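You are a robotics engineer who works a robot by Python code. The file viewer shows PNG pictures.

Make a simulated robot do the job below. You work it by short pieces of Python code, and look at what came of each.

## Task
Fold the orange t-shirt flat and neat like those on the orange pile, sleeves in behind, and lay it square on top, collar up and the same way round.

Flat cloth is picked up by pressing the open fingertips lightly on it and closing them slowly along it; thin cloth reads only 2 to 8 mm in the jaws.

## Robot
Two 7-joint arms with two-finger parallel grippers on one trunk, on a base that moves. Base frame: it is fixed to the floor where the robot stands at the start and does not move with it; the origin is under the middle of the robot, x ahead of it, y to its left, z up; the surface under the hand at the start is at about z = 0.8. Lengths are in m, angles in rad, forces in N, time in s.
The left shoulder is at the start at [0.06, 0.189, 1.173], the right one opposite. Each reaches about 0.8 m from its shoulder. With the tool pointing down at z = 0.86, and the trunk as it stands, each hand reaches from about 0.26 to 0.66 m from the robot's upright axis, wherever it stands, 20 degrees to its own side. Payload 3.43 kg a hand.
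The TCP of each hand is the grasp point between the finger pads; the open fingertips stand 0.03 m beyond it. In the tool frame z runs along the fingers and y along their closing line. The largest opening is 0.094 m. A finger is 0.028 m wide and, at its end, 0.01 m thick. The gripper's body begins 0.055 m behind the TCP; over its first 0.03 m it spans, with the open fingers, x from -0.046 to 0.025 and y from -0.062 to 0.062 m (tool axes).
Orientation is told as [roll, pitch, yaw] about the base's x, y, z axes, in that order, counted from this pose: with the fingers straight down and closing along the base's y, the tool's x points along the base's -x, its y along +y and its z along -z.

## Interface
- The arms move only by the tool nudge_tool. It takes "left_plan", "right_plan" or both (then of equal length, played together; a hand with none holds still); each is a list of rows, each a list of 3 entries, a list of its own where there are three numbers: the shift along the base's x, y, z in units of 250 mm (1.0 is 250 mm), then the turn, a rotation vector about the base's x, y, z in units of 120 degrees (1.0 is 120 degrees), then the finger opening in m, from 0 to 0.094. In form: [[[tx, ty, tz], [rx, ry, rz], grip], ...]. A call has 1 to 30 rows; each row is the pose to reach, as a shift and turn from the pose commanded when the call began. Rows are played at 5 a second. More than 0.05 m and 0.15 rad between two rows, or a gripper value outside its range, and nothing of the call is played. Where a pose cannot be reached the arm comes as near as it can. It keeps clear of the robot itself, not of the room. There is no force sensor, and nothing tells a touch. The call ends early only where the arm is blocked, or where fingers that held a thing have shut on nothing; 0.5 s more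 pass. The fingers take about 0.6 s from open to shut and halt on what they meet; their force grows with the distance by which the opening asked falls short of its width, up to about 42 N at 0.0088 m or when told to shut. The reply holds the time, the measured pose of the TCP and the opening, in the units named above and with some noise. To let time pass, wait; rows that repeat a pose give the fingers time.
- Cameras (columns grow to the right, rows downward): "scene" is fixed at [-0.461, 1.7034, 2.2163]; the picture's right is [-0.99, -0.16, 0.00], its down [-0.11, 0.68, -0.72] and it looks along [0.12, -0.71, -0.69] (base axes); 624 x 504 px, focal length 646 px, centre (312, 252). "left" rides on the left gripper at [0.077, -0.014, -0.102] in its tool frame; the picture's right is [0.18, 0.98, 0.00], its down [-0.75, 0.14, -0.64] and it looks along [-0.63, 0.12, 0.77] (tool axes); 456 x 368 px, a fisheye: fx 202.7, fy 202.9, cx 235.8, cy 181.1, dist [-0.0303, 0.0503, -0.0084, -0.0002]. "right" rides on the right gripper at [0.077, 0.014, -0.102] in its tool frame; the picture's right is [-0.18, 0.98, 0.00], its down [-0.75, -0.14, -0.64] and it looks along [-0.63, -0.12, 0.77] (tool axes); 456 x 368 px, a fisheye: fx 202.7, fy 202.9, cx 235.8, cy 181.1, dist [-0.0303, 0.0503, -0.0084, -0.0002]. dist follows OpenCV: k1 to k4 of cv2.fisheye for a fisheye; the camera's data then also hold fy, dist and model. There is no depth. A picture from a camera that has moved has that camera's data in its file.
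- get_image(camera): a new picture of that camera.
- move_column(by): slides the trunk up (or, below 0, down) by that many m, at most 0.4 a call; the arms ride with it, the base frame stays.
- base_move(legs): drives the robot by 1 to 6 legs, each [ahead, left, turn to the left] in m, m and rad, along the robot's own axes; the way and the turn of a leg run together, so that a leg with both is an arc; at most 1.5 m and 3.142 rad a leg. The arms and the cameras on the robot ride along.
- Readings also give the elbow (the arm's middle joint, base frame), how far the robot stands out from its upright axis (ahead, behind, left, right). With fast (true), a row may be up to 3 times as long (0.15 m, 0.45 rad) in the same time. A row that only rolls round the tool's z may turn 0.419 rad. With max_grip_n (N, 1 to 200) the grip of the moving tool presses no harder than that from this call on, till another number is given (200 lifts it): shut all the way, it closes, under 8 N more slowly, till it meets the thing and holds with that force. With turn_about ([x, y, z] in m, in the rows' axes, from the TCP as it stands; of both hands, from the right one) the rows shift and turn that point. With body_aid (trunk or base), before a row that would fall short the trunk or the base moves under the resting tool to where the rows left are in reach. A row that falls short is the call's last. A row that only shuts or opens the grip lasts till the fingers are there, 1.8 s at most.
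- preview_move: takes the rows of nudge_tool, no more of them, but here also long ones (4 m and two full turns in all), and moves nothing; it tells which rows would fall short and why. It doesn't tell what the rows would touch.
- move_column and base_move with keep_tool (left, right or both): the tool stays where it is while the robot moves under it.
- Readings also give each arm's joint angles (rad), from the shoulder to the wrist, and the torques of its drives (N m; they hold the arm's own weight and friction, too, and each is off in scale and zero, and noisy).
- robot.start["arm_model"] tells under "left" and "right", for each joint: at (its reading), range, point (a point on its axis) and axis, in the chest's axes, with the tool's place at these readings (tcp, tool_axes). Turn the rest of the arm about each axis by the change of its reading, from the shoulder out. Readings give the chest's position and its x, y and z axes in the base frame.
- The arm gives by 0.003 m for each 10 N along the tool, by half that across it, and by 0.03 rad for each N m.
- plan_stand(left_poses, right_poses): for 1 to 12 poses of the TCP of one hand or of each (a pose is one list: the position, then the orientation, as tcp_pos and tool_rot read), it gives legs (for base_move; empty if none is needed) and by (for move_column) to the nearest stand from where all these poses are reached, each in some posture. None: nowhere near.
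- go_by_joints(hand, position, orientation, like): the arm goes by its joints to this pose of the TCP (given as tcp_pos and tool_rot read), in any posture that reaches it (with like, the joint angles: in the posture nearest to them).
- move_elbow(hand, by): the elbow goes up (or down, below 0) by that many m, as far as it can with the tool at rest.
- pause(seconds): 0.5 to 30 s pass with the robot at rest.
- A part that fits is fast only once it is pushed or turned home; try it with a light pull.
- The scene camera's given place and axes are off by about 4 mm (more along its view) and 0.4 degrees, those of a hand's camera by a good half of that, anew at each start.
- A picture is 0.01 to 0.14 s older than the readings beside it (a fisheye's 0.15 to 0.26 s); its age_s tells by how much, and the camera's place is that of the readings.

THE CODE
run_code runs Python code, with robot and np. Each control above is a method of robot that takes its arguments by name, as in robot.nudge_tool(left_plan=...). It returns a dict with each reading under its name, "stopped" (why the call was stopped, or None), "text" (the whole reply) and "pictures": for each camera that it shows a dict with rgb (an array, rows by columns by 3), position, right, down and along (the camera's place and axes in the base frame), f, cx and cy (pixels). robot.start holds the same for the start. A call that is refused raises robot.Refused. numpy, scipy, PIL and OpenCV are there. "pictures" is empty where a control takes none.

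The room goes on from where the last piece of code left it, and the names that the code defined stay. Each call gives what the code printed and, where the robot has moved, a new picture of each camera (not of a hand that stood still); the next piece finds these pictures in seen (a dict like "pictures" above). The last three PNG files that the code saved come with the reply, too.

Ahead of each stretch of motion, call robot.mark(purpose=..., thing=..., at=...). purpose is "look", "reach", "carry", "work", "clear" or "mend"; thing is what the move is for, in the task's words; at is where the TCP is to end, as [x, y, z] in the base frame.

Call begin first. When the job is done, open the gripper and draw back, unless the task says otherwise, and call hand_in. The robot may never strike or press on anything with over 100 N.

Request:
begin()

```text
The code runs in /workdir/runs/start0.
time: 0.0
left_tcp_pos: [0.3879, 0.1447, 1.1417]
left_tool_rot: [-0.003, -0.004, -0.003]
left_opening: 0.094
left_joint angles: [-0.133, 0.079, 0.194, 1.916, 0.003, 0.949, 0.127]
left_joint torques: [0.18, -7.65, -7.39, -4.35, 0.03, 0.05, 0.03]
left_elbow: [0.1482, 0.177, 1.475]
right_tcp_pos: [0.3094, -0.1596, 1.0598]
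right_tool_rot: [-0.002, 0.005, 0.0]
right_opening: 0.094
right_joint angles: [-0.117, -0.155, 0.531, 2.147, -0.002, 0.625, 0.119]
right_joint torques: [-0.34, -6.08, -7.38, -3.6, 0.05, 0.09, 0.09]
right_elbow: [0.125, -0.1811, 1.465]
trunk travel left (down, up): [-0.745, 0.245]
robot x, y, heading: [0.0012, -0.0005, 0.005]
stands out: [0.43, 0.23, 0.26, 0.26]
chest position: [0.0009, -0.0, 1.173]
chest axes: [[1.0, 0.0, -0.0008], [0.0, 1.0, 0.0], [0.0008, 0.0, 1.0]]
at 0 s; pictures: scene, right, left
```

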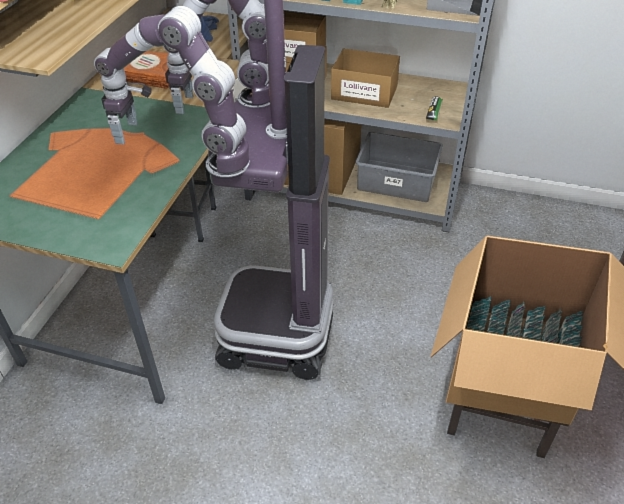

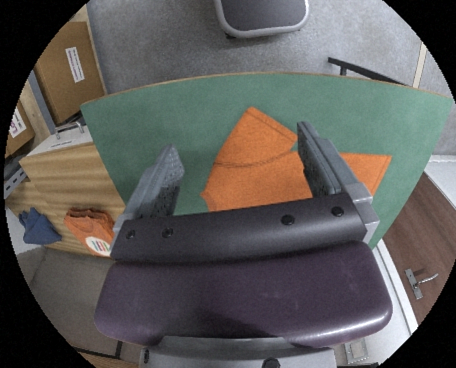

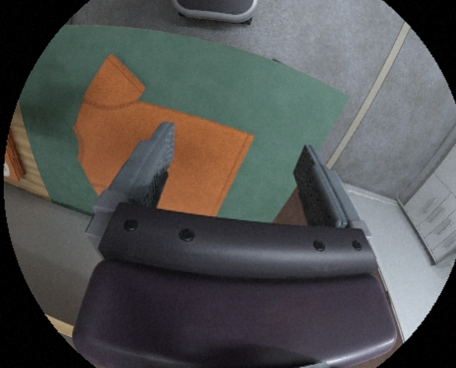

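```python
from PIL import Image
import cv2, json
print(robot.start.keys())
for k,p in robot.start['pictures'].items():
    print(k,{a:(b if a!='rgb' else b.shape) for a,b in p.items()})
print(robot.start['arm_model'])
P0=robot.start['pictures']
def up(p,box,s,name):
    im=Image.fromarray(p['rgb']).crop(box); im=im.resize((im.width*s,im.height*s),Image.BICUBIC); im.save(name)
up(P0['scene'],(0,0,260,280),4,'a.png')
up(P0['right'],(0,60,456,300),3,'b.png')
up(P0['left'],(0,0,456,300),3,'c.png')
```

```text
dict_keys(['stopped', 'text', 'time', 'left_tcp_pos', 'left_tool_rot', 'left_opening', 'left_joint angles', 'left_joint torques', 'left_elbow', 'right_tcp_pos', 'right_tool_rot', 'right_opening', 'right_joint angles', 'right_joint torques', 'right_elbow', 'trunk travel left (down, up)', 'robot x, y, heading', 'stands out', 'chest position', 'chest axes', 'pictures', 'arm_model'])
scene {'position': array([-0.461 ,  1.7034,  2.2163]), 'right': array([-0.9868, -0.1619,  0.    ]), 'down': array([-0.1121,  0.6833, -0.7215]), 'along': array([ 0.1168, -0.712 , -0.6924]), 'f': 646.3, 'cx': 312.0, 'cy': 252.0, 'age_s': 0.035, 'rgb': (504, 624, 3)}
right {'position': array([ 0.2327, -0.1452,  1.1616]), 'right': array([ 0.1849,  0.9827, -0.0013]), 'down': array([ 0.7575, -0.1417,  0.6372]), 'along': array([ 0.626 , -0.1188, -0.7707]), 'f': 202.7, 'cx': 235.8, 'cy': 181.1, 'fy': 202.9, 'dist': array([-0.0303,  0.0503, -0.0084, -0.0002]), 'model': 'fisheye', 'age_s': 0.247, 'rgb': (368, 456, 3)}
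left {'position': array([0.311 , 0.1316, 1.2432]), 'right': array([-0.1796,  0.9838, -0.0031]), 'down': array([0.7526, 0.1395, 0.6435]), 'along': array([ 0.6335,  0.1132, -0.7655]), 'f': 202.7, 'cx': 235.8, 'cy': 181.1, 'fy': 202.9, 'dist': array([-0.0303,  0.0503, -0.0084, -0.0002]), 'model': 'fisheye', 'age_s': 0.181, 'rgb': (368, 456, 3)}
{'left': {'at': [-0.13212, 0.07819, 0.19286, 1.91637, 0.00419, 0.94981, 0.12654], 'range': [[-2.25147, 2.25147], [-0.31416, 2.70526], [-0.45379, 1.65806], [0.03491, 2.56563], [-2.86234, 2.86234], [-2.00713, 0.95993], [-3.00197, 3.00197]], 'point': [[0.0591, 0.1889, -0.0996], [0.059, 0.1889, 0.0004], [0.0712, 0.1873, 0.1587], [0.1463, 0.1773, 0.3025], [0.2362, 0.1653, 0.2808], [0.385, 0.1455, 0.1745], [0.3854, 0.1453, 0.1045]], 'axis': [[-0.0008, 0.0, 1.0], [0.1317, 0.9913, 0.0001], [0.1317, 0.9913, 0.0001], [0.1317, 0.9913, 0.0001], [-0.8091, 0.1075, 0.5777], [0.1293, 0.9916, -0.0034], [-0.0046, 0.004, 1.0]], 'slides': [False, False, False, False, False, False, False], 'tcp': [0.386, 0.1447, -0.0305], 'tool_axes': [[-1.0, 0.0031, -0.0047], [0.0031, 1.0, -0.004], [0.0046, -0.004, -1.0]]}, 'right': {'at': [-0.11781, -0.15516, 0.53041, 2.14588, -0.00105, 0.62553, 0.11798], 'range': [[-2.25147, 2.25147], [-0.31416, 2.70526], [-0.45379, 1.65806], [0.03491, 2.56563], [-2.86234, 2.86234], [-2.00713, 0.95993], [-3.00197, 3.00197]], 'point': [[0.0591, -0.1888, -0.0995], [0.059, -0.1888, 0.0005], [0.0345, -0.1917, 0.1573], [0.1242, -0.181, 0.2924], [0.2023, -0.1718, 0.2422], [0.3086, -0.1592, 0.0926], [0.3083, -0.1593, 0.0226]], 'axis': [[0.0008, 0.0, -1.0], [-0.1175, 0.9931, -0.0001], [-0.1175, 0.9931, -0.0001], [-0.1175, 0.9931, -0.0001], [0.578, 0.0683, -0.8132], [-0.1183, 0.993, -0.0007], [-0.0042, -0.0012, -1.0]], 'slides': [False, False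, False, False, False, False, False], 'tcp': [0.3077, -0.1595, -0.1124], 'tool_axes': [[-1.0, -0.0006, 0.0042], [-0.0006, 1.0, -0.0012], [-0.0042, -0.0012, -1.0]]}}
at 0 s; pictures: a.png, b.png, c.png
```

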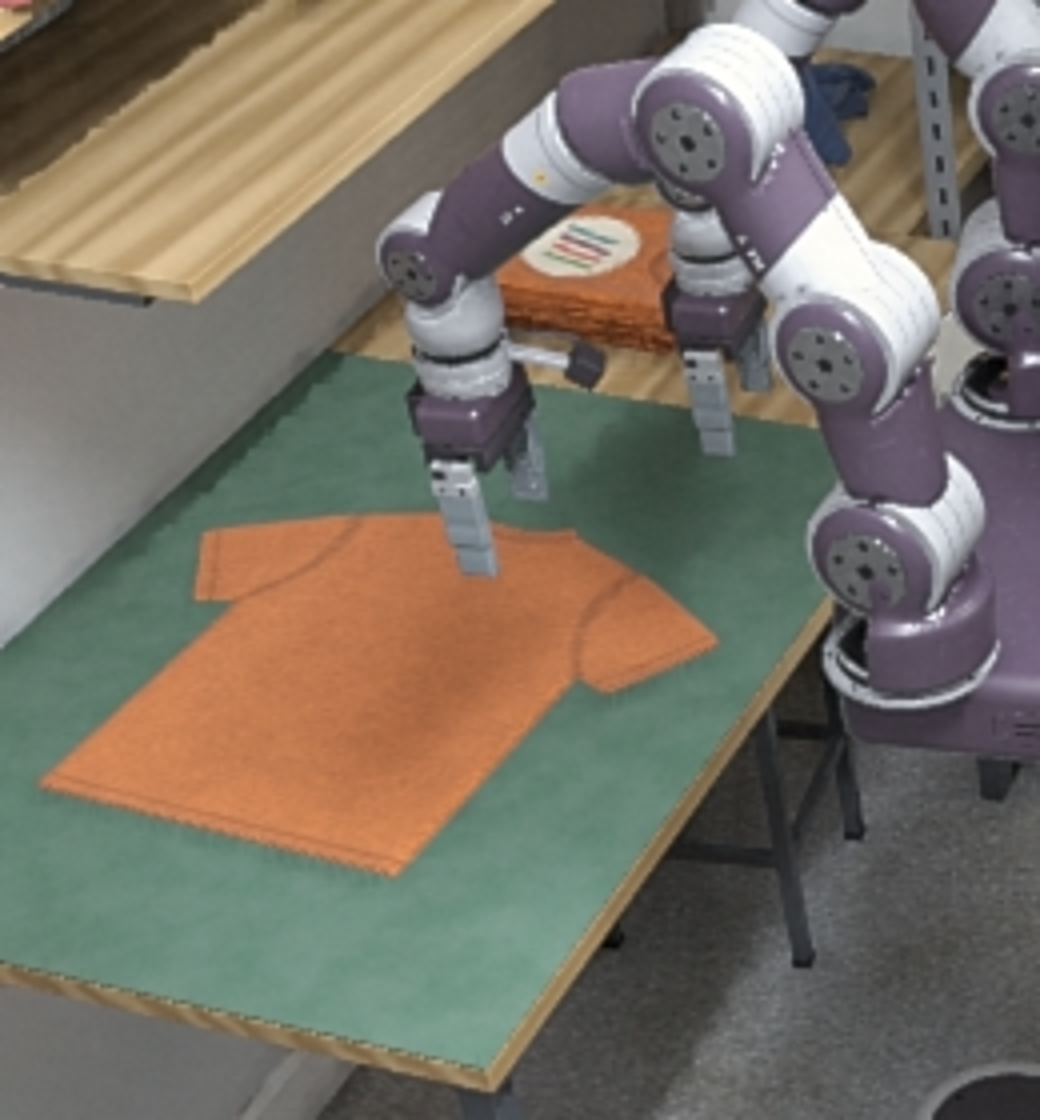

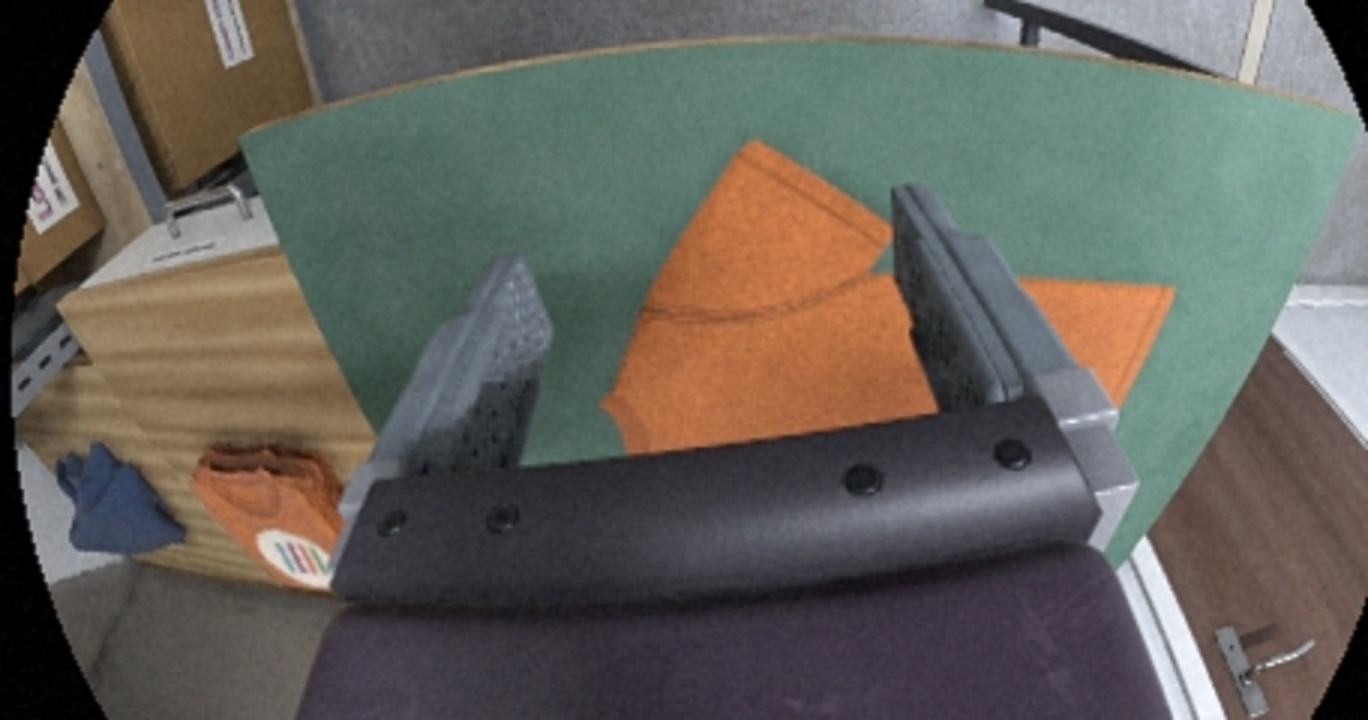

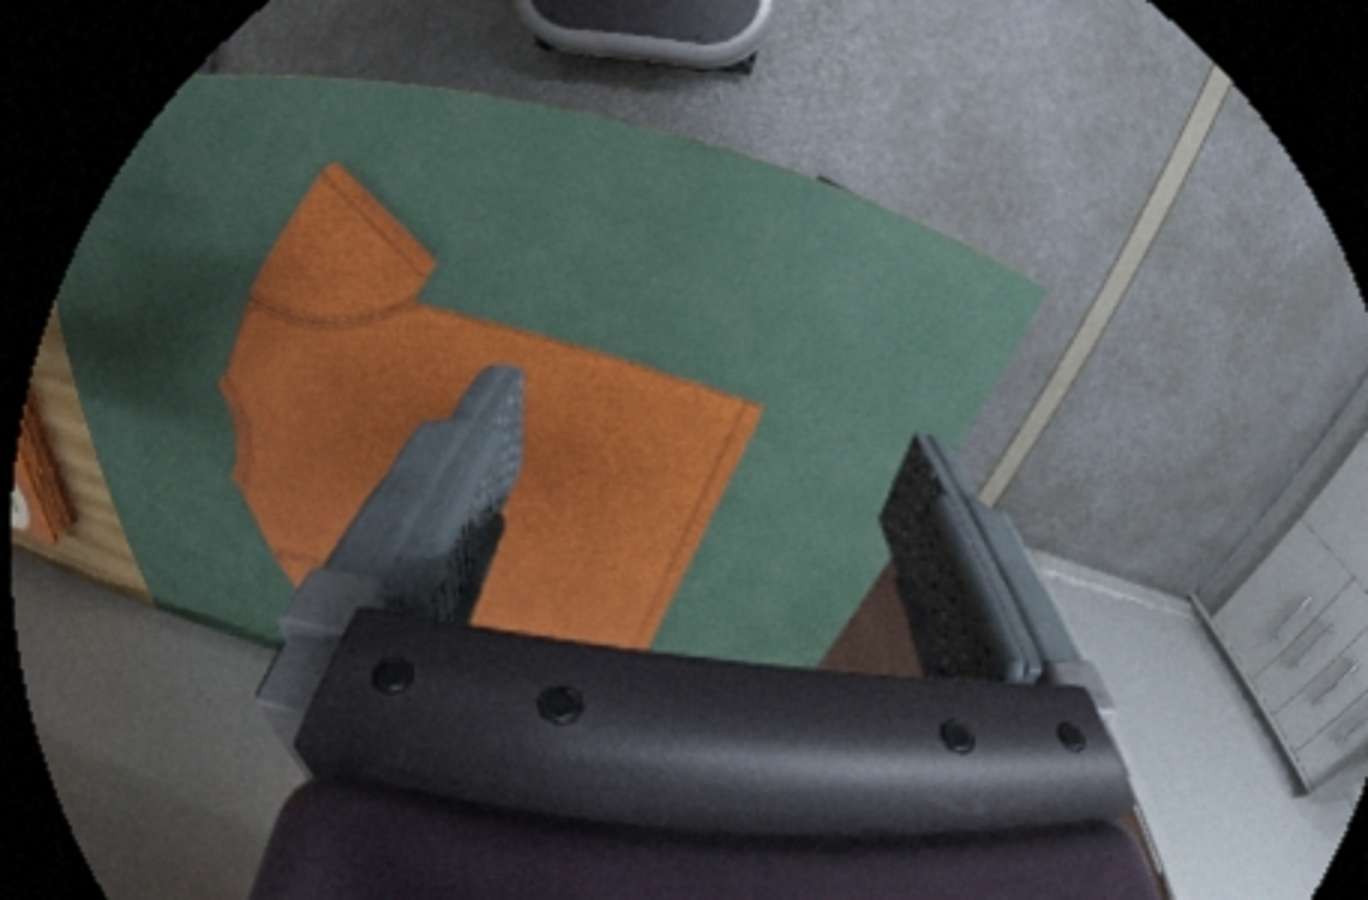

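```python
def ray(p,u,v):
    x=(u-p['cx'])/p['f']; y=(v-p['cy'])/p.get('fy',p['f'])
    if p.get('model')=='fisheye':
        td=np.hypot(x,y); k=p['dist']; t=td
        for _ in range(20):
            f=t*(1+k[0]*t**2+k[1]*t**4+k[2]*t**6+k[3]*t**8)-td
            df=1+3*k[0]*t**2+5*k[1]*t**4+7*k[2]*t**6+9*k[3]*t**8
            t-=f/df
        s=np.sin(t)/max(td,1e-9); d=np.array([x*s,y*s,np.cos(t)])
    else: d=np.array([x,y,1.])
    D=d[0]*p['right']+d[1]*p['down']+d[2]*p['along']
    return np.array(p['position']),D/np.linalg.norm(D)
def proj(p,X):
    X=np.asarray(X,float); d=X-p['position']
    a=d@p['right']; b=d@p['down']; c=d@p['along']
    if p.get('model')=='fisheye':
        r=np.hypot(a,b); t=np.arctan2(r,c); k=p['dist']
        td=t*(1+k[0]*t**2+k[1]*t**4+k[2]*t**6+k[3]*t**8); s=td/np.maximum(r,1e-9)
        return np.stack([p['cx']+p['f']*a*s,p['cy']+p['fy']*b*s],-1)
    return np.stack([p['cx']+p['f']*a/c,p['cy']+p['f']*b/c],-1)
def onz(p,u,v,z):
    o,d=ray(p,u,v); return o+d*(z-o[2])/d[2]
def tri(obs):
    A=np.zeros((3,3));b=np.zeros(3)
    for p,u,v in obs:
        o,d=ray(p,u,v); M=np.eye(3)-np.outer(d,d); A+=M;b+=M@o
    X=np.linalg.solve(A,b)
    return X.round(4),[np.round(proj(p,X)-[u,v],1).tolist() for p,u,v in obs]
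def ortho(p,z,xr,yr,res=0.001,name=None,grid=0.05,pts=None):
    # up = +x, left = +y
    xs=np.arange(xr[1],xr[0],-res); ys=np.arange(yr[1],yr[0],-res)
    X,Y=np.meshgrid(xs,ys,indexing='ij')
    uv=proj(p,np.stack([X,Y,np.full_like(X,z)],-1)).astype(np.float32)
    im=cv2.remap(np.ascontiguousarray(p['rgb']),uv[...,0],uv[...,1],cv2.INTER_CUBIC)
    raw=im.copy()
    if grid:
        ov=im.copy()
        for x in np.arange(np.ceil(xr[0]/grid)*grid,xr[1],grid):
            r=int(round((xr[1]-x)/res)); cv2.line(ov,(0,r),(im.shape[1],r),(255,255,255),1)
        for y in np.arange(np.ceil(yr[0]/grid)*grid,yr[1],grid):
            c=int(round((yr[1]-y)/res)); cv2.line(ov,(c,0),(c,im.shape[0]),(255,255,255),1)
        im=cv2.addWeighted(im,0.75,ov,0.25,0)
        for x in np.arange(np.ceil(xr[0]/grid)*grid,xr[1],grid):
            r=int(round((xr[1]-x)/res)); cv2.putText(im,'%.2f'%x,(2,r-2),0,0.4,(255,255,0),1)
        for y in np.arange(np.ceil(yr[0]/grid)*grid,yr[1],grid):
            c=int(round((yr[1]-y)/res)); cv2.putText(im,'%.2f'%y,(c-14,12),0,0.4,(255,255,0),1)
    if pts is not None:
        for q in pts: cv2.circle(im,(int(round((yr[1]-q[1])/res)),int(round((xr[1]-q[0])/res))),3,(0,0,255),-1)
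    if name: Image.fromarray(im).save(name)
    return raw
S,R,L=P0['scene'],P0['right'],P0['left']
h=lambda v,s,o=0:(v+.5)/s-.5+o
print('near sleeve tip',tri([(S,h(718,4),h(641,4)),(R,h(755,3),h(139,3,60)),(L,h(335,3),h(161,3))]))
print('near hem',tri([(S,h(397,4),h(876,4)),(R,h(1176,3),h(287,3,60)),(L,h(763,3),h(406,3))]))
print('neck near',tri([(S,h(574,4),h(530,4)),(R,h(600,3),h(405,3,60)),(L,h(219,3),h(382,3))]))
print('table corner',tri([(S,h(492,4),h(1072,4)),(R,h(1360,3),h(120,3,60)),(L,h(1046,3),h(288,3))]))
ortho(S,0.8,(0.1,1.0),(-0.9,0.6),0.0012,'a.png')
ortho(R,0.8,(0.1,1.0),(-0.9,0.6),0.0012,'b.png')
ortho(L,0.8,(0.1,1.0),(-0.9,0.6),0.0012,'c.png');
```

```text
near sleeve tip (array([ 0.3483, -0.1421,  0.8125]), [[-2.8, 0.1], [-1.5, -1.2], [-0.5, -3.1]])
near hem (array([0.5124, 0.209 , 0.8061]), [[-2.5, -0.5], [0.7, 0.4], [-0.8, -3.8]])
neck near (array([ 0.5387, -0.2911,  0.8186]), [[-2.4, -0.5], [-0.3, 0.8], [-0.2, -3.6]])
table corner (array([0.3571, 0.4094, 0.7984]), [[-3.9, -0.4], [0.9, -1.4], [-1.3, -3.4]])
at 0 s; pictures: a.png, b.png, c.png
```

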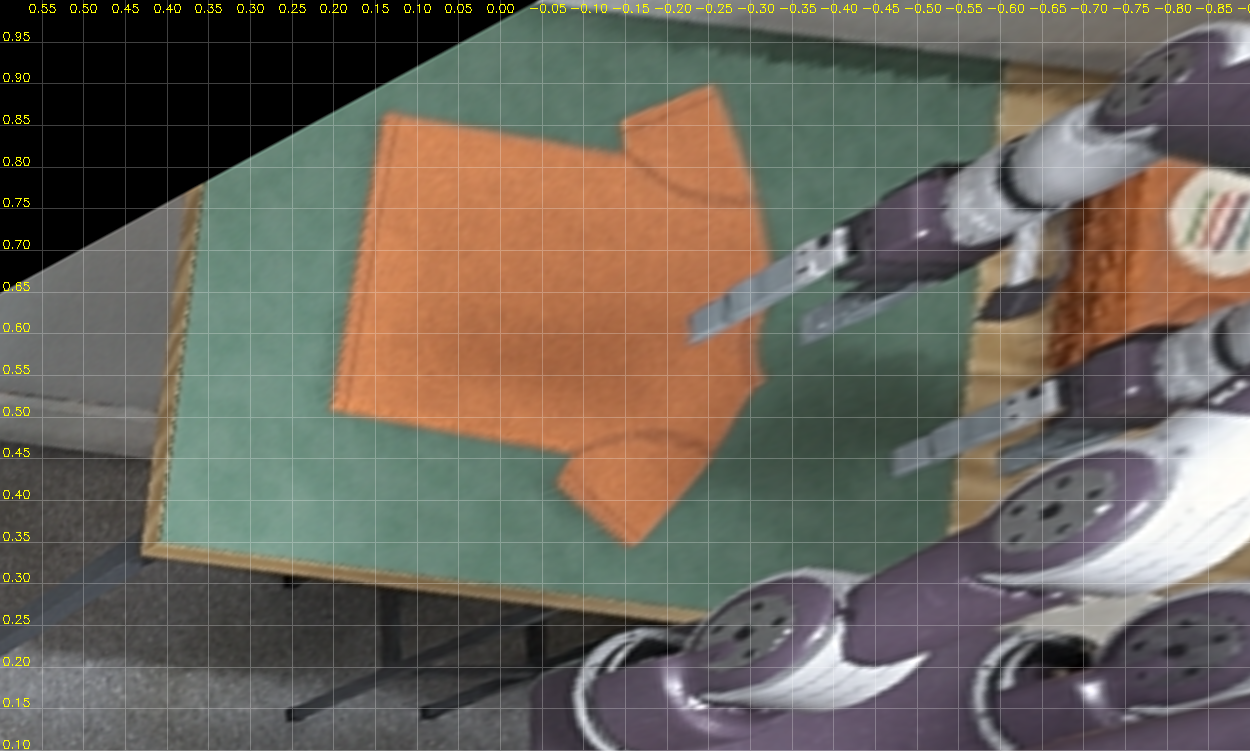

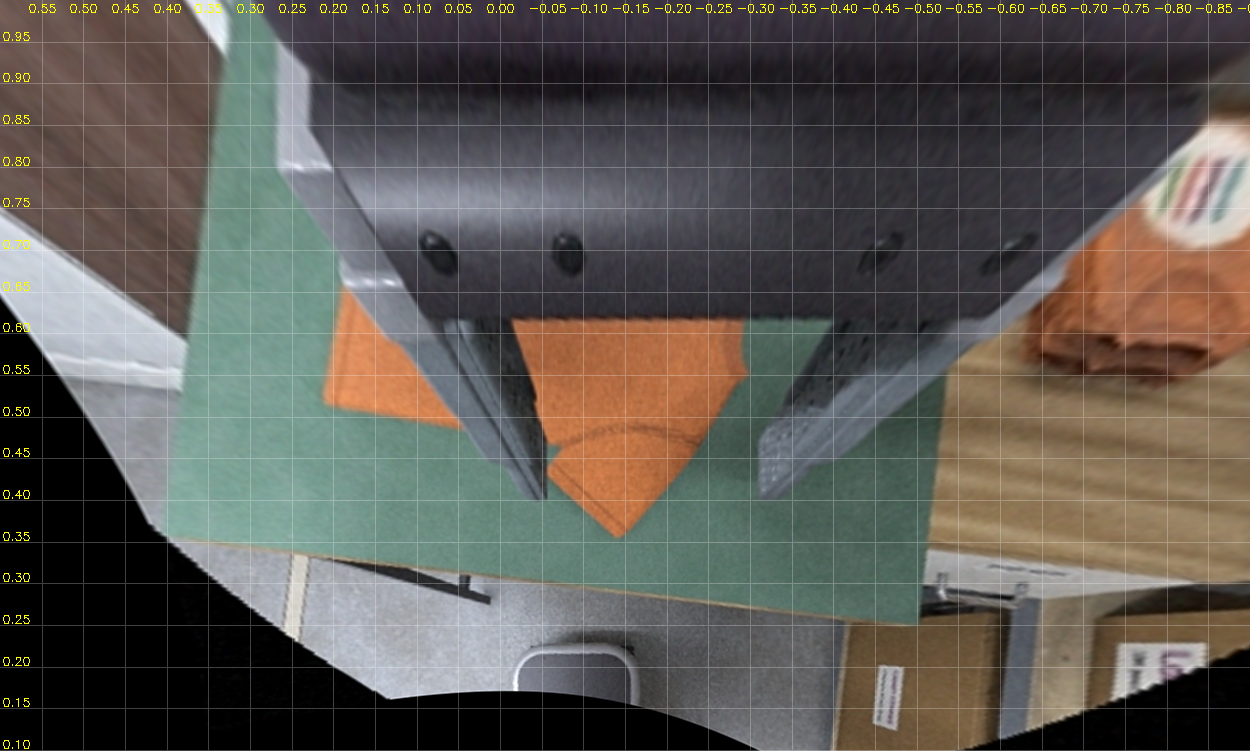

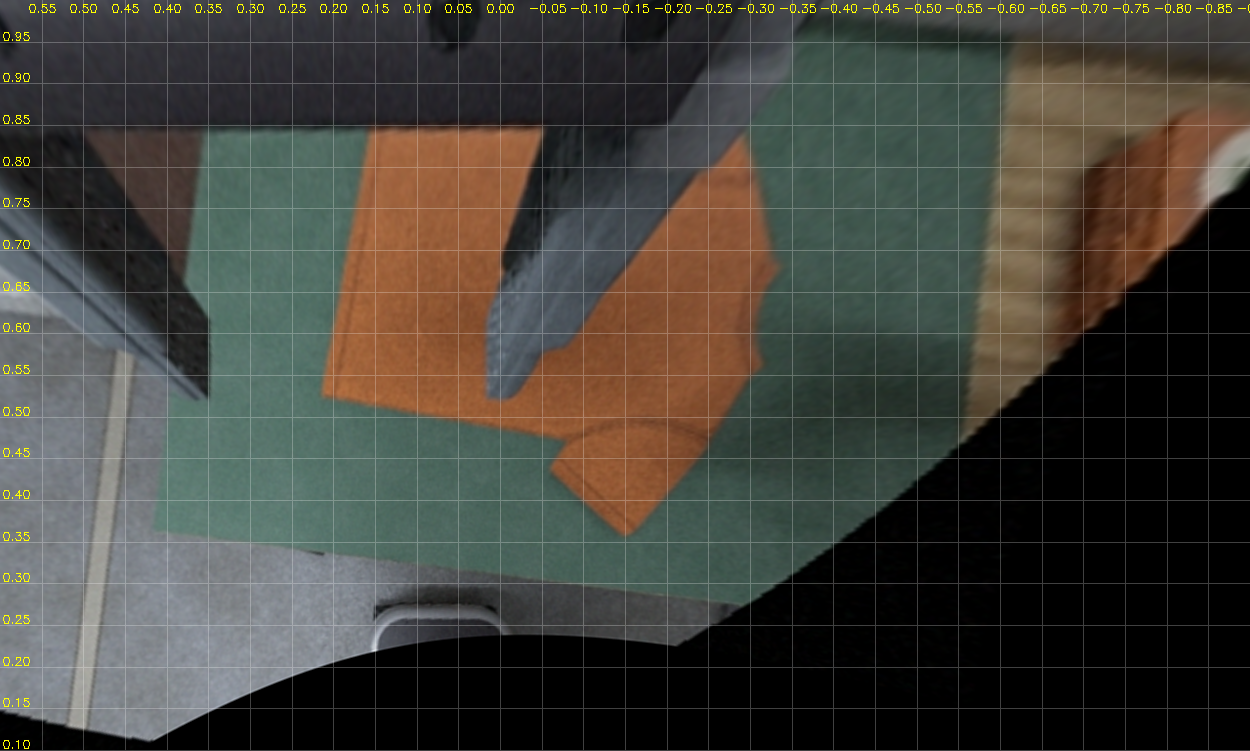

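```python
up(S,(0,0,240,130),6,'a.png')
up(R,(0,160,228,368),5,'b.png')
up(L,(0,160,228,368),5,'c.png')
```

```text
at 0 s; pictures: a.png, b.png, c.png
```

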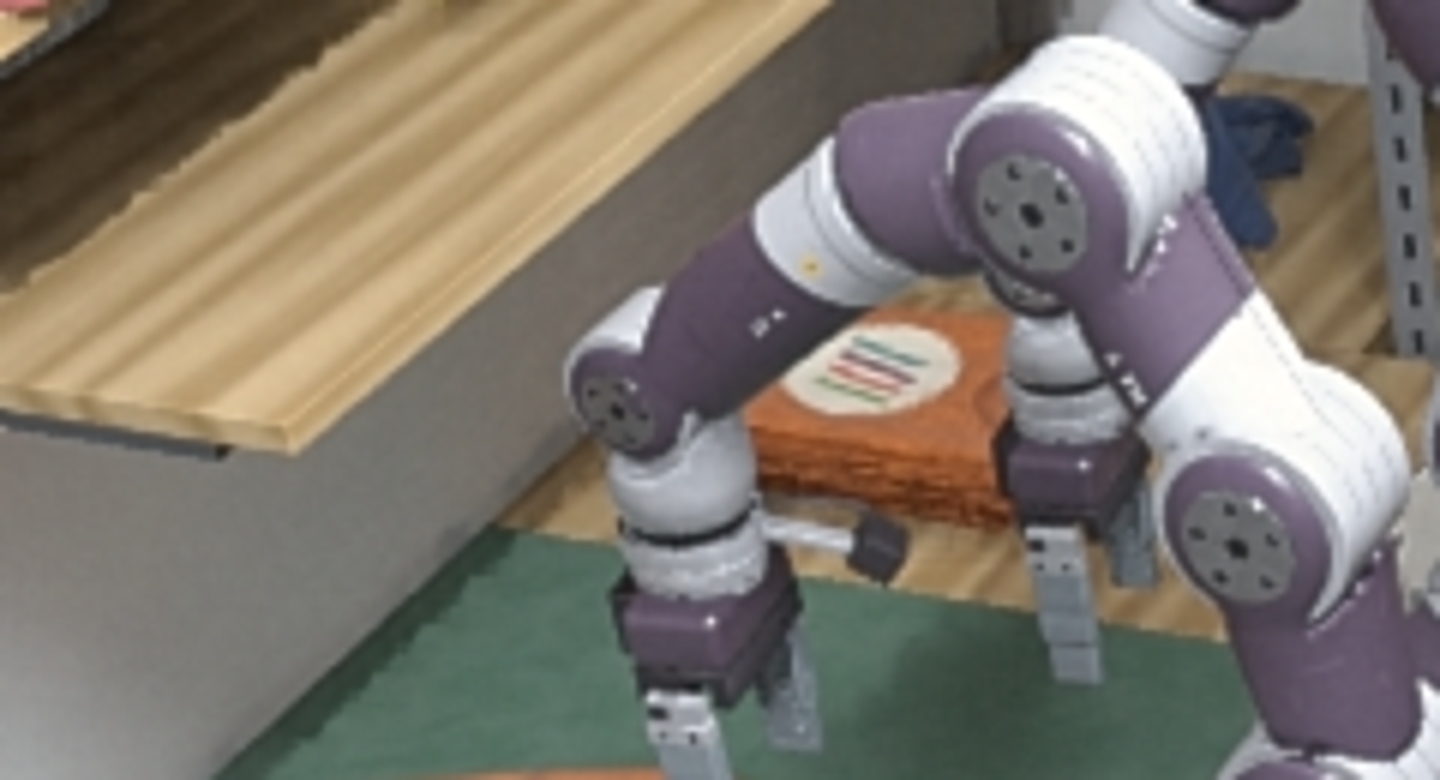

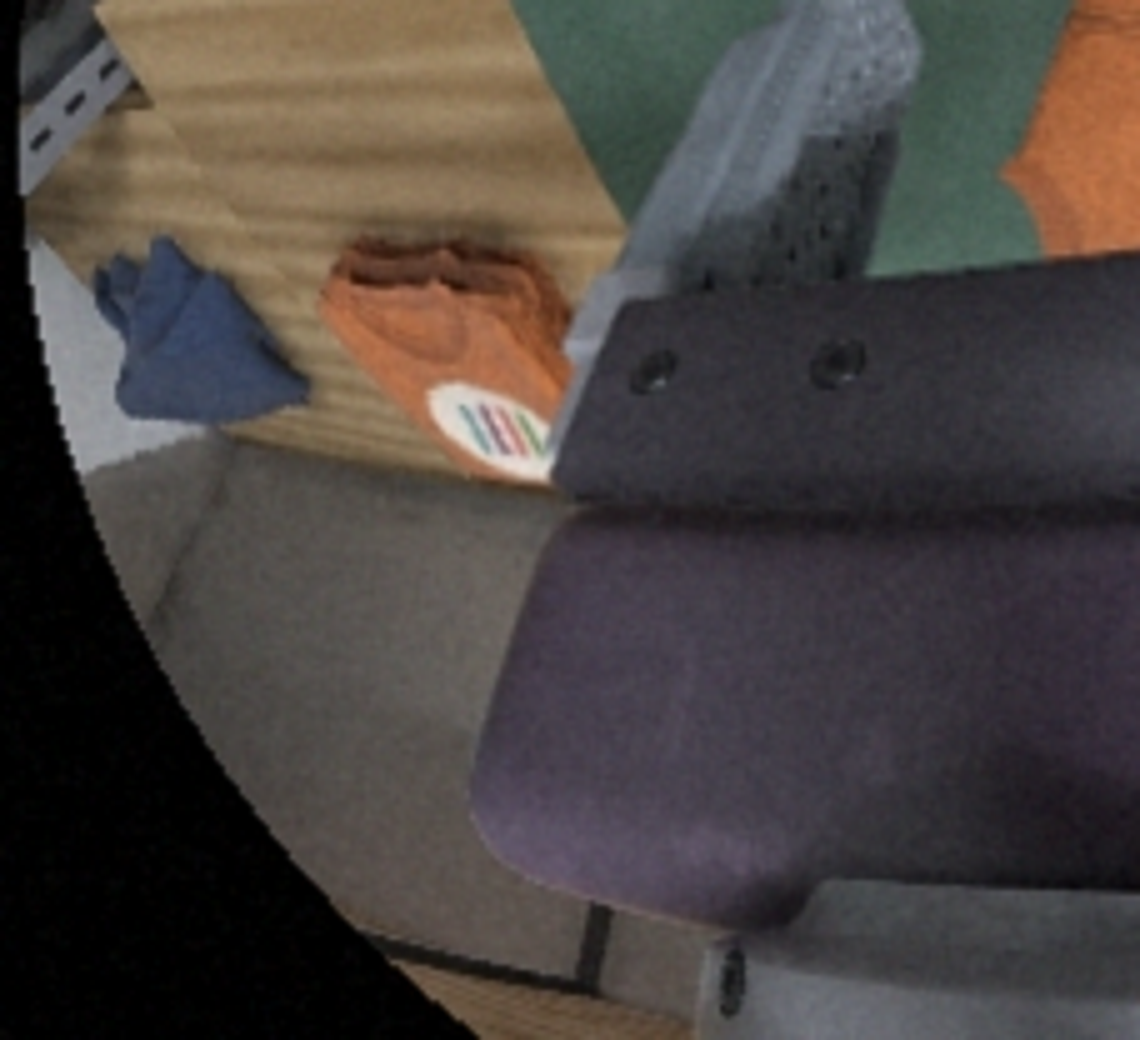

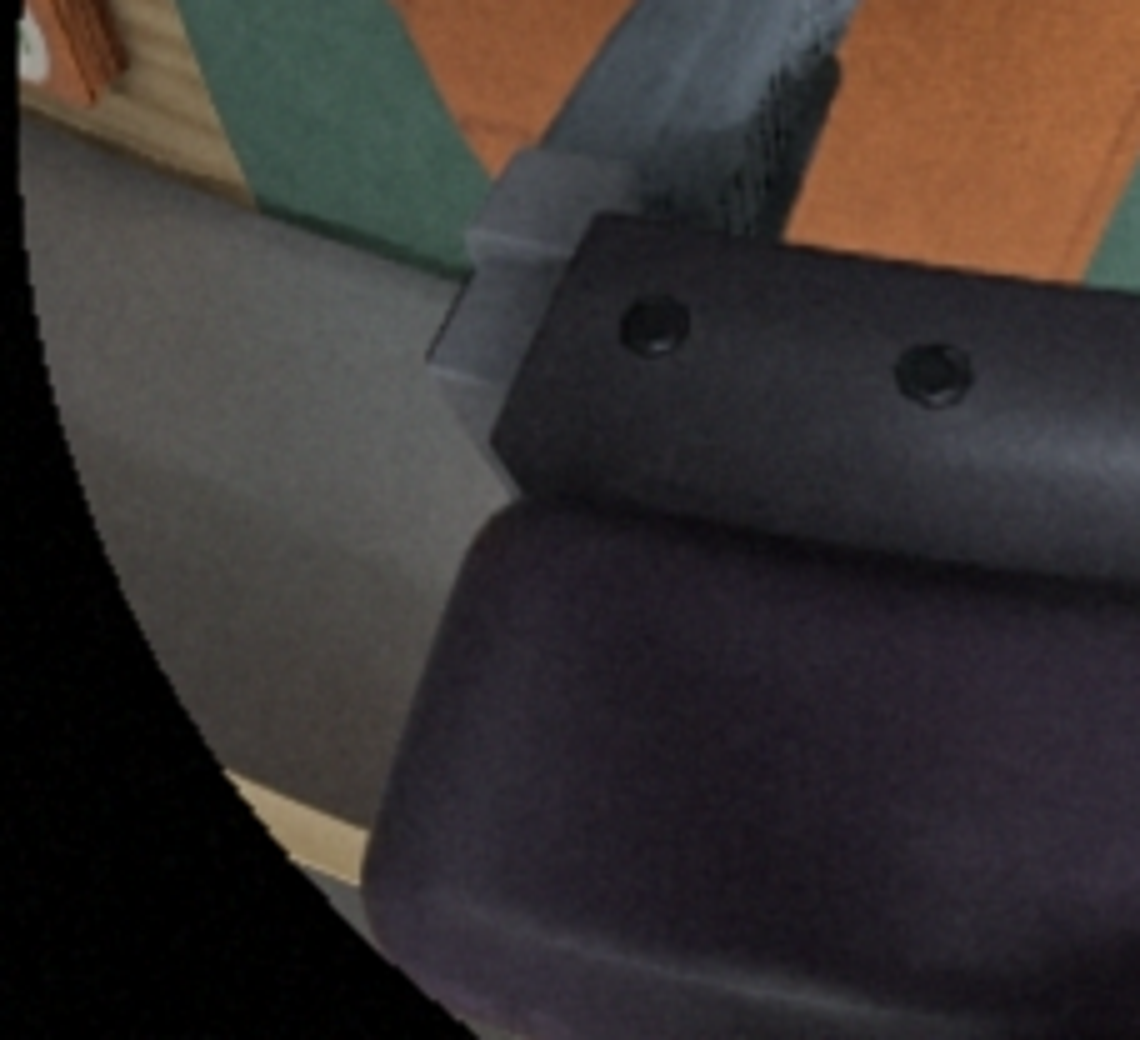

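```python
up(S,(0,130,360,420),4,'a.png')
up(S,(120,0,400,240),4,'b.png')
up(R,(0,0,456,160),3,'c.png')
```

```text
at 0 s; pictures: a.png, b.png, c.png
```

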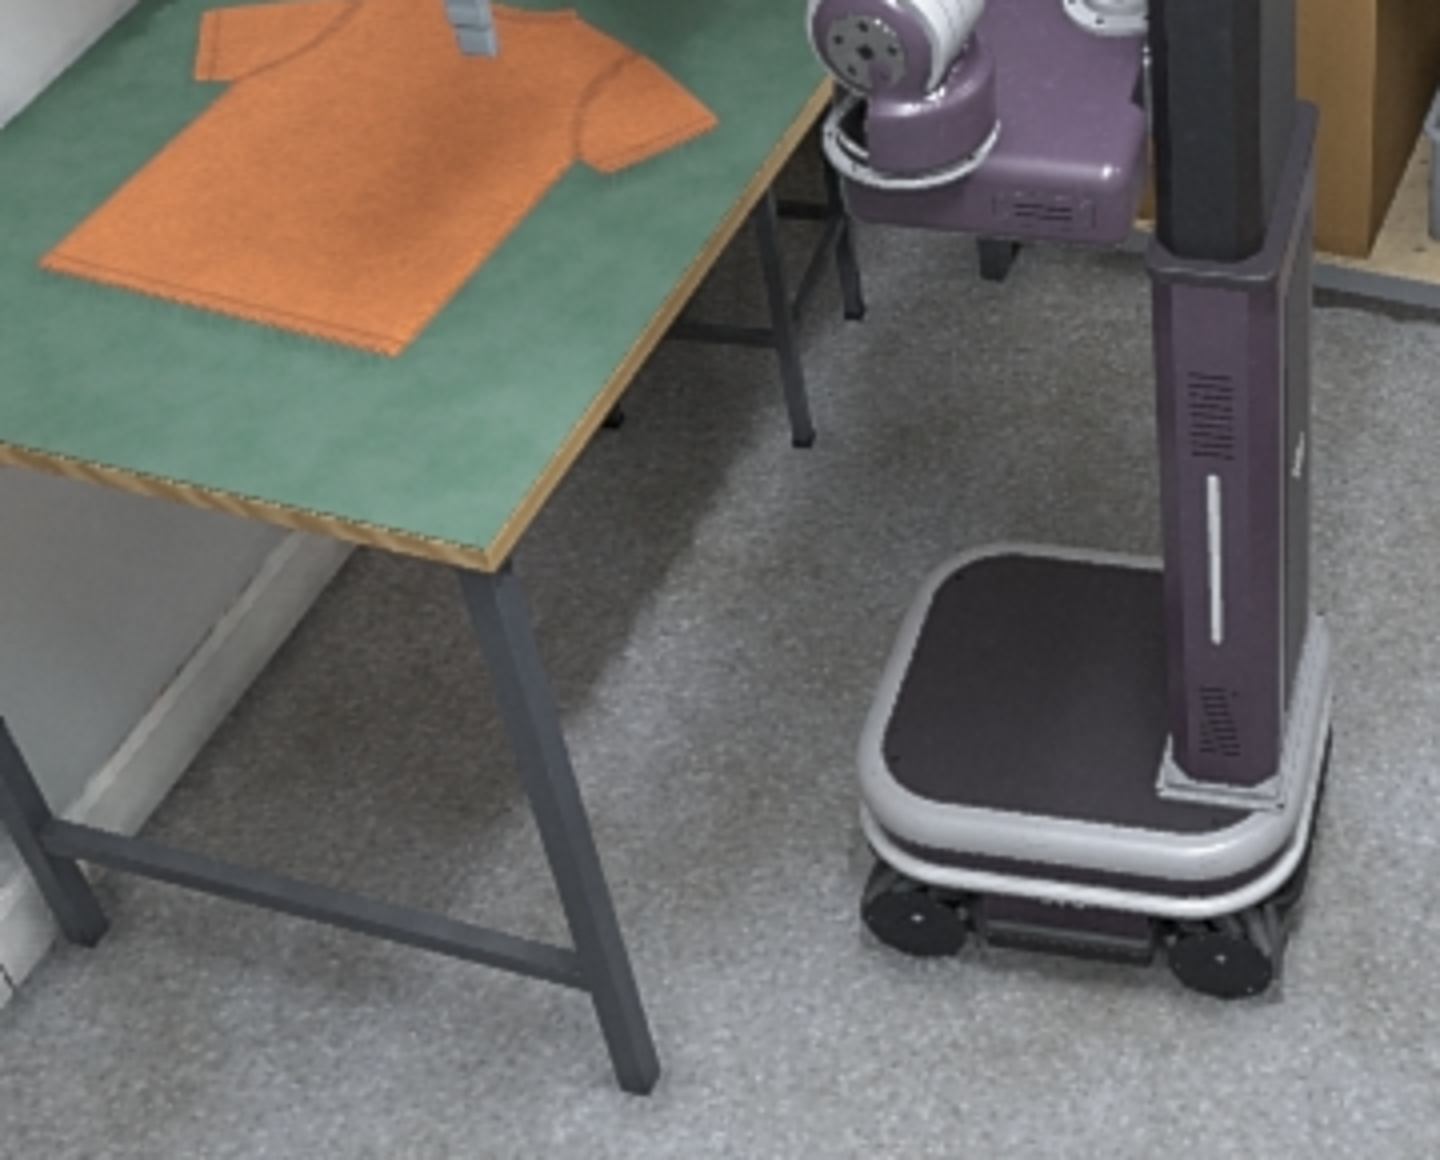

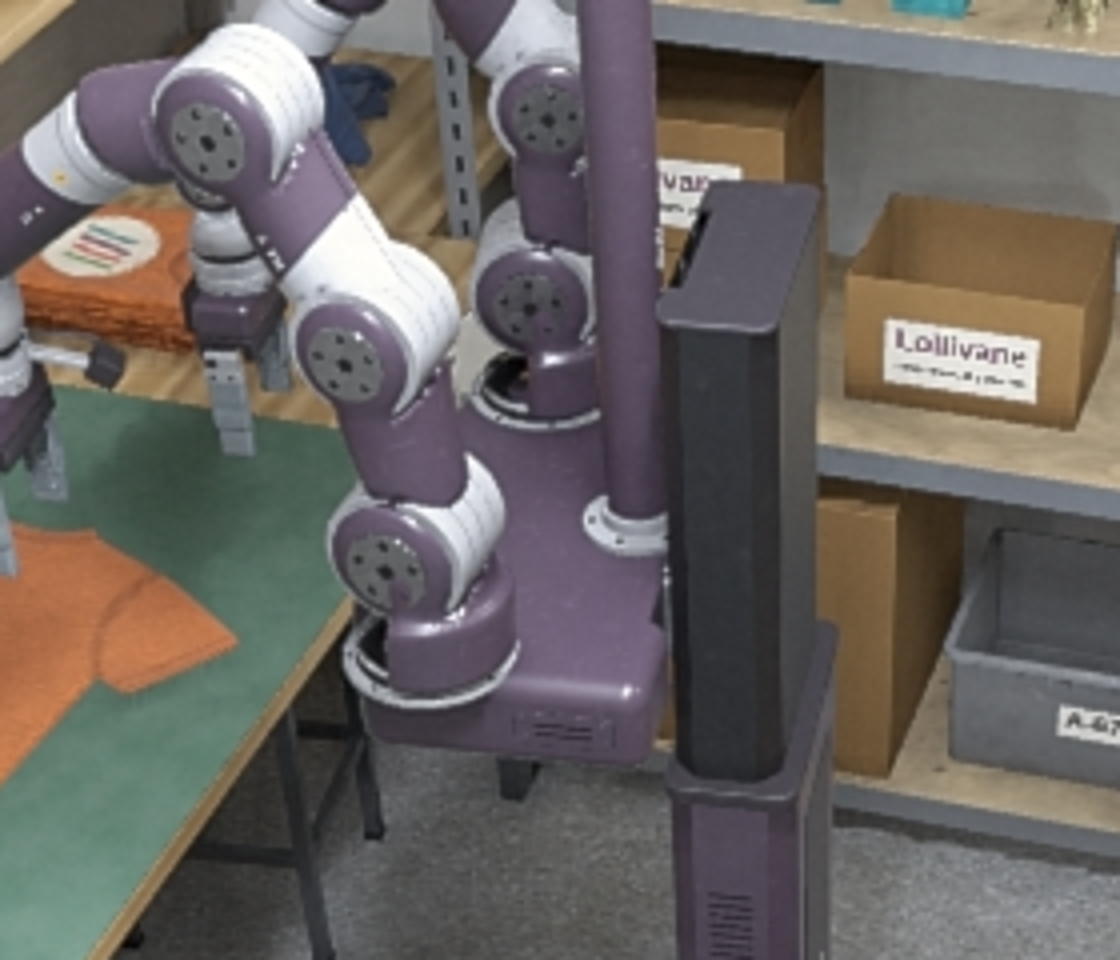

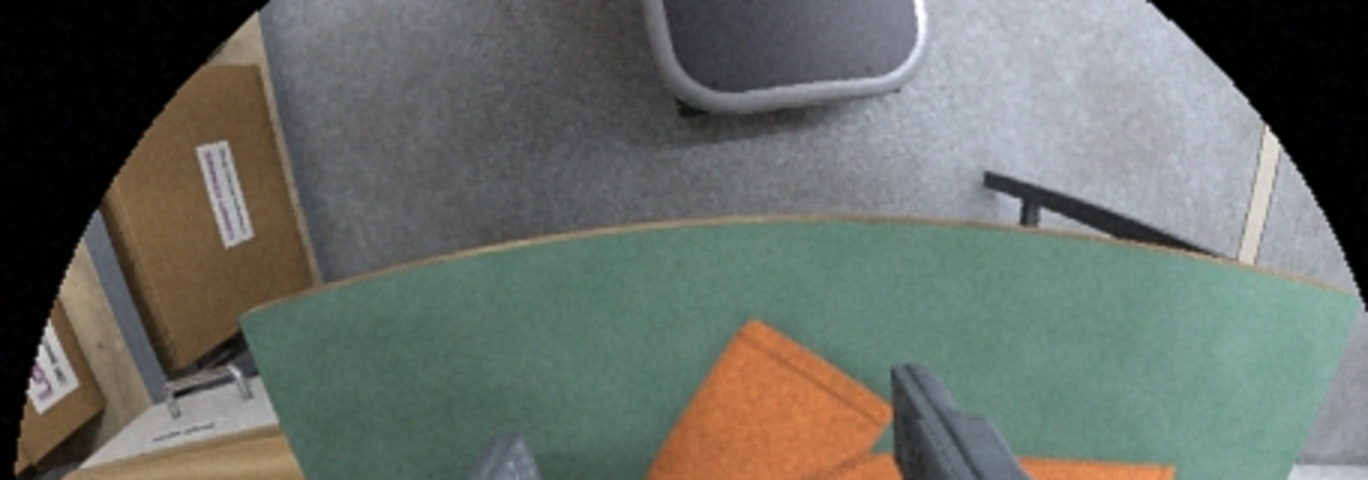

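```python
def plane(p,a,b):
    o,d1=ray(p,*a); _,d2=ray(p,*b); n=np.cross(d1,d2); n/=np.linalg.norm(n); return n,n@o
def hit(p,uv,pl):
    o,d=ray(p,*uv); return (o+d*(pl[1]-pl[0]@o)/(pl[0]@d)).round(3)
# shelf lower front edge: scene
pl=plane(S,(h(300,6),h(455,6)),(h(832,6),h(0,6)))
print('shelf front low edge',hit(L,(h(228,5),h(770,5,160)),pl),hit(L,(h(368,5),h(830,5,160)),pl))
pl2=plane(S,(h(297,6),h(425,6)),(h(795,6),h(0,6)))
print('shelf front top edge',hit(L,(h(292,5),h(858,5,160)),pl2),hit(L,(h(360,5),h(885,5,160)),pl2))
for z in (1.25,1.3,1.35,1.4): print(z,onz(S,h(300,6),h(455,6),z).round(3),onz(S,h(832,6),h(0,6),z).round(3))
print('wall/table',onz(S,h(495,6),h(525,6),0.8),onz(S,0,h(125,4,130),0.8))
for n,(u,v) in dict(legL=(640,1090),legLback=(85,942),legR=(803,443),leg3=(853,317),rack=(993,277),legRb=(612,425),wheelF=(915,953),wheelB=(1222,997)).items():
    print(n,onz(S,h(u,4),h(v,4,130),0).round(3))
ply=(np.array([0,1.,0]),0.25)
print('chest plate', hit(S,(h(855,4),h(218,4,130)),ply),hit(S,(h(1125,4),h(243,4,130)),ply),hit(S,(h(1120,4),h(175,4,130)),ply))
print('column',hit(S,(h(1150,4),h(270,4,130)),(np.array([0,1.,0]),0.1)))
print('rack front',onz(S,447,230,0),onz(S,320,203,0))
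print('logo',tri([(S,h(870,6),h(368,6)),(R,h(497,5),h(430,5,160))]))
print('pile far-left top',tri([(L,h(93,5),h(102,5,160)),(S,h(745,6),h(420,6))]))
print('side table corner', tri([(R,h(60,3),h(305,3,60)),(S,h(1430,6),h(365,6))]))
print('green right corner',onz(R,h(240,3),h(138,3,60),0.8))
```

```text
shelf front low edge [ 0.599 -0.088  1.242] [ 0.605 -0.04   1.242]
shelf front top edge [ 0.601 -0.058  1.258] [ 0.604 -0.037  1.257]
1.25 [0.608 0.078 1.25 ] [ 0.541 -0.498  1.25 ]
1.3 [0.553 0.162 1.3  ] [ 0.489 -0.384  1.3  ]
1.35 [0.498 0.246 1.35 ] [ 0.437 -0.27   1.35 ]
1.4 [0.442 0.331 1.4  ] [ 0.386 -0.156  1.4  ]
wall/table [ 0.92230159 -0.60584645  0.8       ] [ 0.99920094 -0.04742038  0.8       ]
legL [0.372 0.376 0.   ]
legLback [1.005 0.297 0.   ]
legR [ 0.483 -0.568  0.   ]
leg3 [ 0.487 -0.817  0.   ]
rack [ 0.323 -0.93   0.   ]
legRb [ 0.732 -0.561  0.   ]
wheelF [0.144 0.17  0.   ]
wheelB [-0.181  0.172  0.   ]
chest plate [0.074 0.25  1.036] [-0.13   0.25   1.038] [-0.129  0.25   1.1  ]
column [-0.116  0.1    0.891]
rack front [-0.74476827 -0.84886649  0.        ] [-0.06797957 -0.95814405  0.        ]
logo (array([ 0.6661, -0.7135,  0.8779]), [[-0.2, 2.2], [-1.9, 1.7]])
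pile far-left top (array([ 0.6667, -0.4977,  0.9542]), [[-2.7, -0.9], [-1.8, 1.6]])
side table corner (array([ 0.3147, -0.9428,  0.791 ]), [[-1.8, 2.4], [0.5, 2.4]])
green right corner [ 0.25162075 -0.49904961  0.8       ]
at 0 s; pictures: none, as the robot has not moved
```

```python
a=np.array([0.922,-0.606,0.8]); b=np.array([0.999,-0.047,0.8]); d=(b-a)/np.linalg.norm(b-a); nw=np.array([d[1],-d[0],0]); wall=(nw,nw@a); print(d,np.degrees(np.arctan2(d[0],d[1])))
print('bracket corner',hit(R,(h(590,5),h(992,5,160)),wall),'bracket down',hit(R,(h(600,5),h(905,5,160)),wall))
print('shelf/wall',hit(R,(h(695,5),h(1012,5,160)),wall))
print('bracket arm at z',[onz(R,h(385,5),h(950,5,160),z).round(3) for z in (1.22,1.23,1.24)])
print('wall corner',hit(R,(h(235,5),h(445,5,160)),wall))
def avg(cam,n=6):
    ps=[robot.get_image(camera=cam)['pictures'][cam] for _ in range(n)]
    p=dict(ps[-1]); p['rgb']=np.mean([q['rgb'].astype(float) for q in ps],0).round().astype(np.uint8); return p
Ra=avg('right'); La=avg('left'); Sa=avg('scene')
def persp(p,look,upv=(0,0,1),f=500,W=1000,H=800,name='a.png',gain=1.0):
    z=np.array(look,float)-p['position']; z/=np.linalg.norm(z); x=np.cross(z,upv); x/=np.linalg.norm(x); y=np.cross(z,x)
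    U,V=np.meshgrid(np.arange(W)-W/2,np.arange(H)-H/2)
    X=p['position']+U[...,None]/f*x+V[...,None]/f*y+z
    uv=proj(p,X).astype(np.float32)
    im=cv2.remap(np.ascontiguousarray(p['rgb']),uv[...,0],uv[...,1],cv2.INTER_CUBIC)
    Image.fromarray(np.clip(im*gain,0,255).astype(np.uint8)).save(name)
    return dict(position=p['position'],right=x,down=y,along=z,f=f,cx=W/2,cy=H/2,rgb=im)
V1=persp(Ra,(0.8,-0.6,1.1),name='a.png',gain=1.3)
V2=persp(Ra,(0.65,-0.7,0.86),f=1500,name='b.png',gain=1.2)
V3=persp(La,(0.9,0.0,1.15),name='c.png',f=350,gain=1.3)
```

```text
[0.13645749 0.99064593 0.        ] 7.842907869648805
bracket corner [ 0.909 -0.698  1.215] bracket down [ 0.908 -0.705  1.148]
shelf/wall [ 0.921 -0.613  1.209]
bracket arm at z [array([ 0.719, -0.703,  1.22 ]), array([ 0.802, -0.798,  1.23 ]), array([ 0.885, -0.894,  1.24 ])]
wall corner [ 0.816 -1.376  0.81 ]
at 0 s; pictures: a.png, b.png, c.png
```

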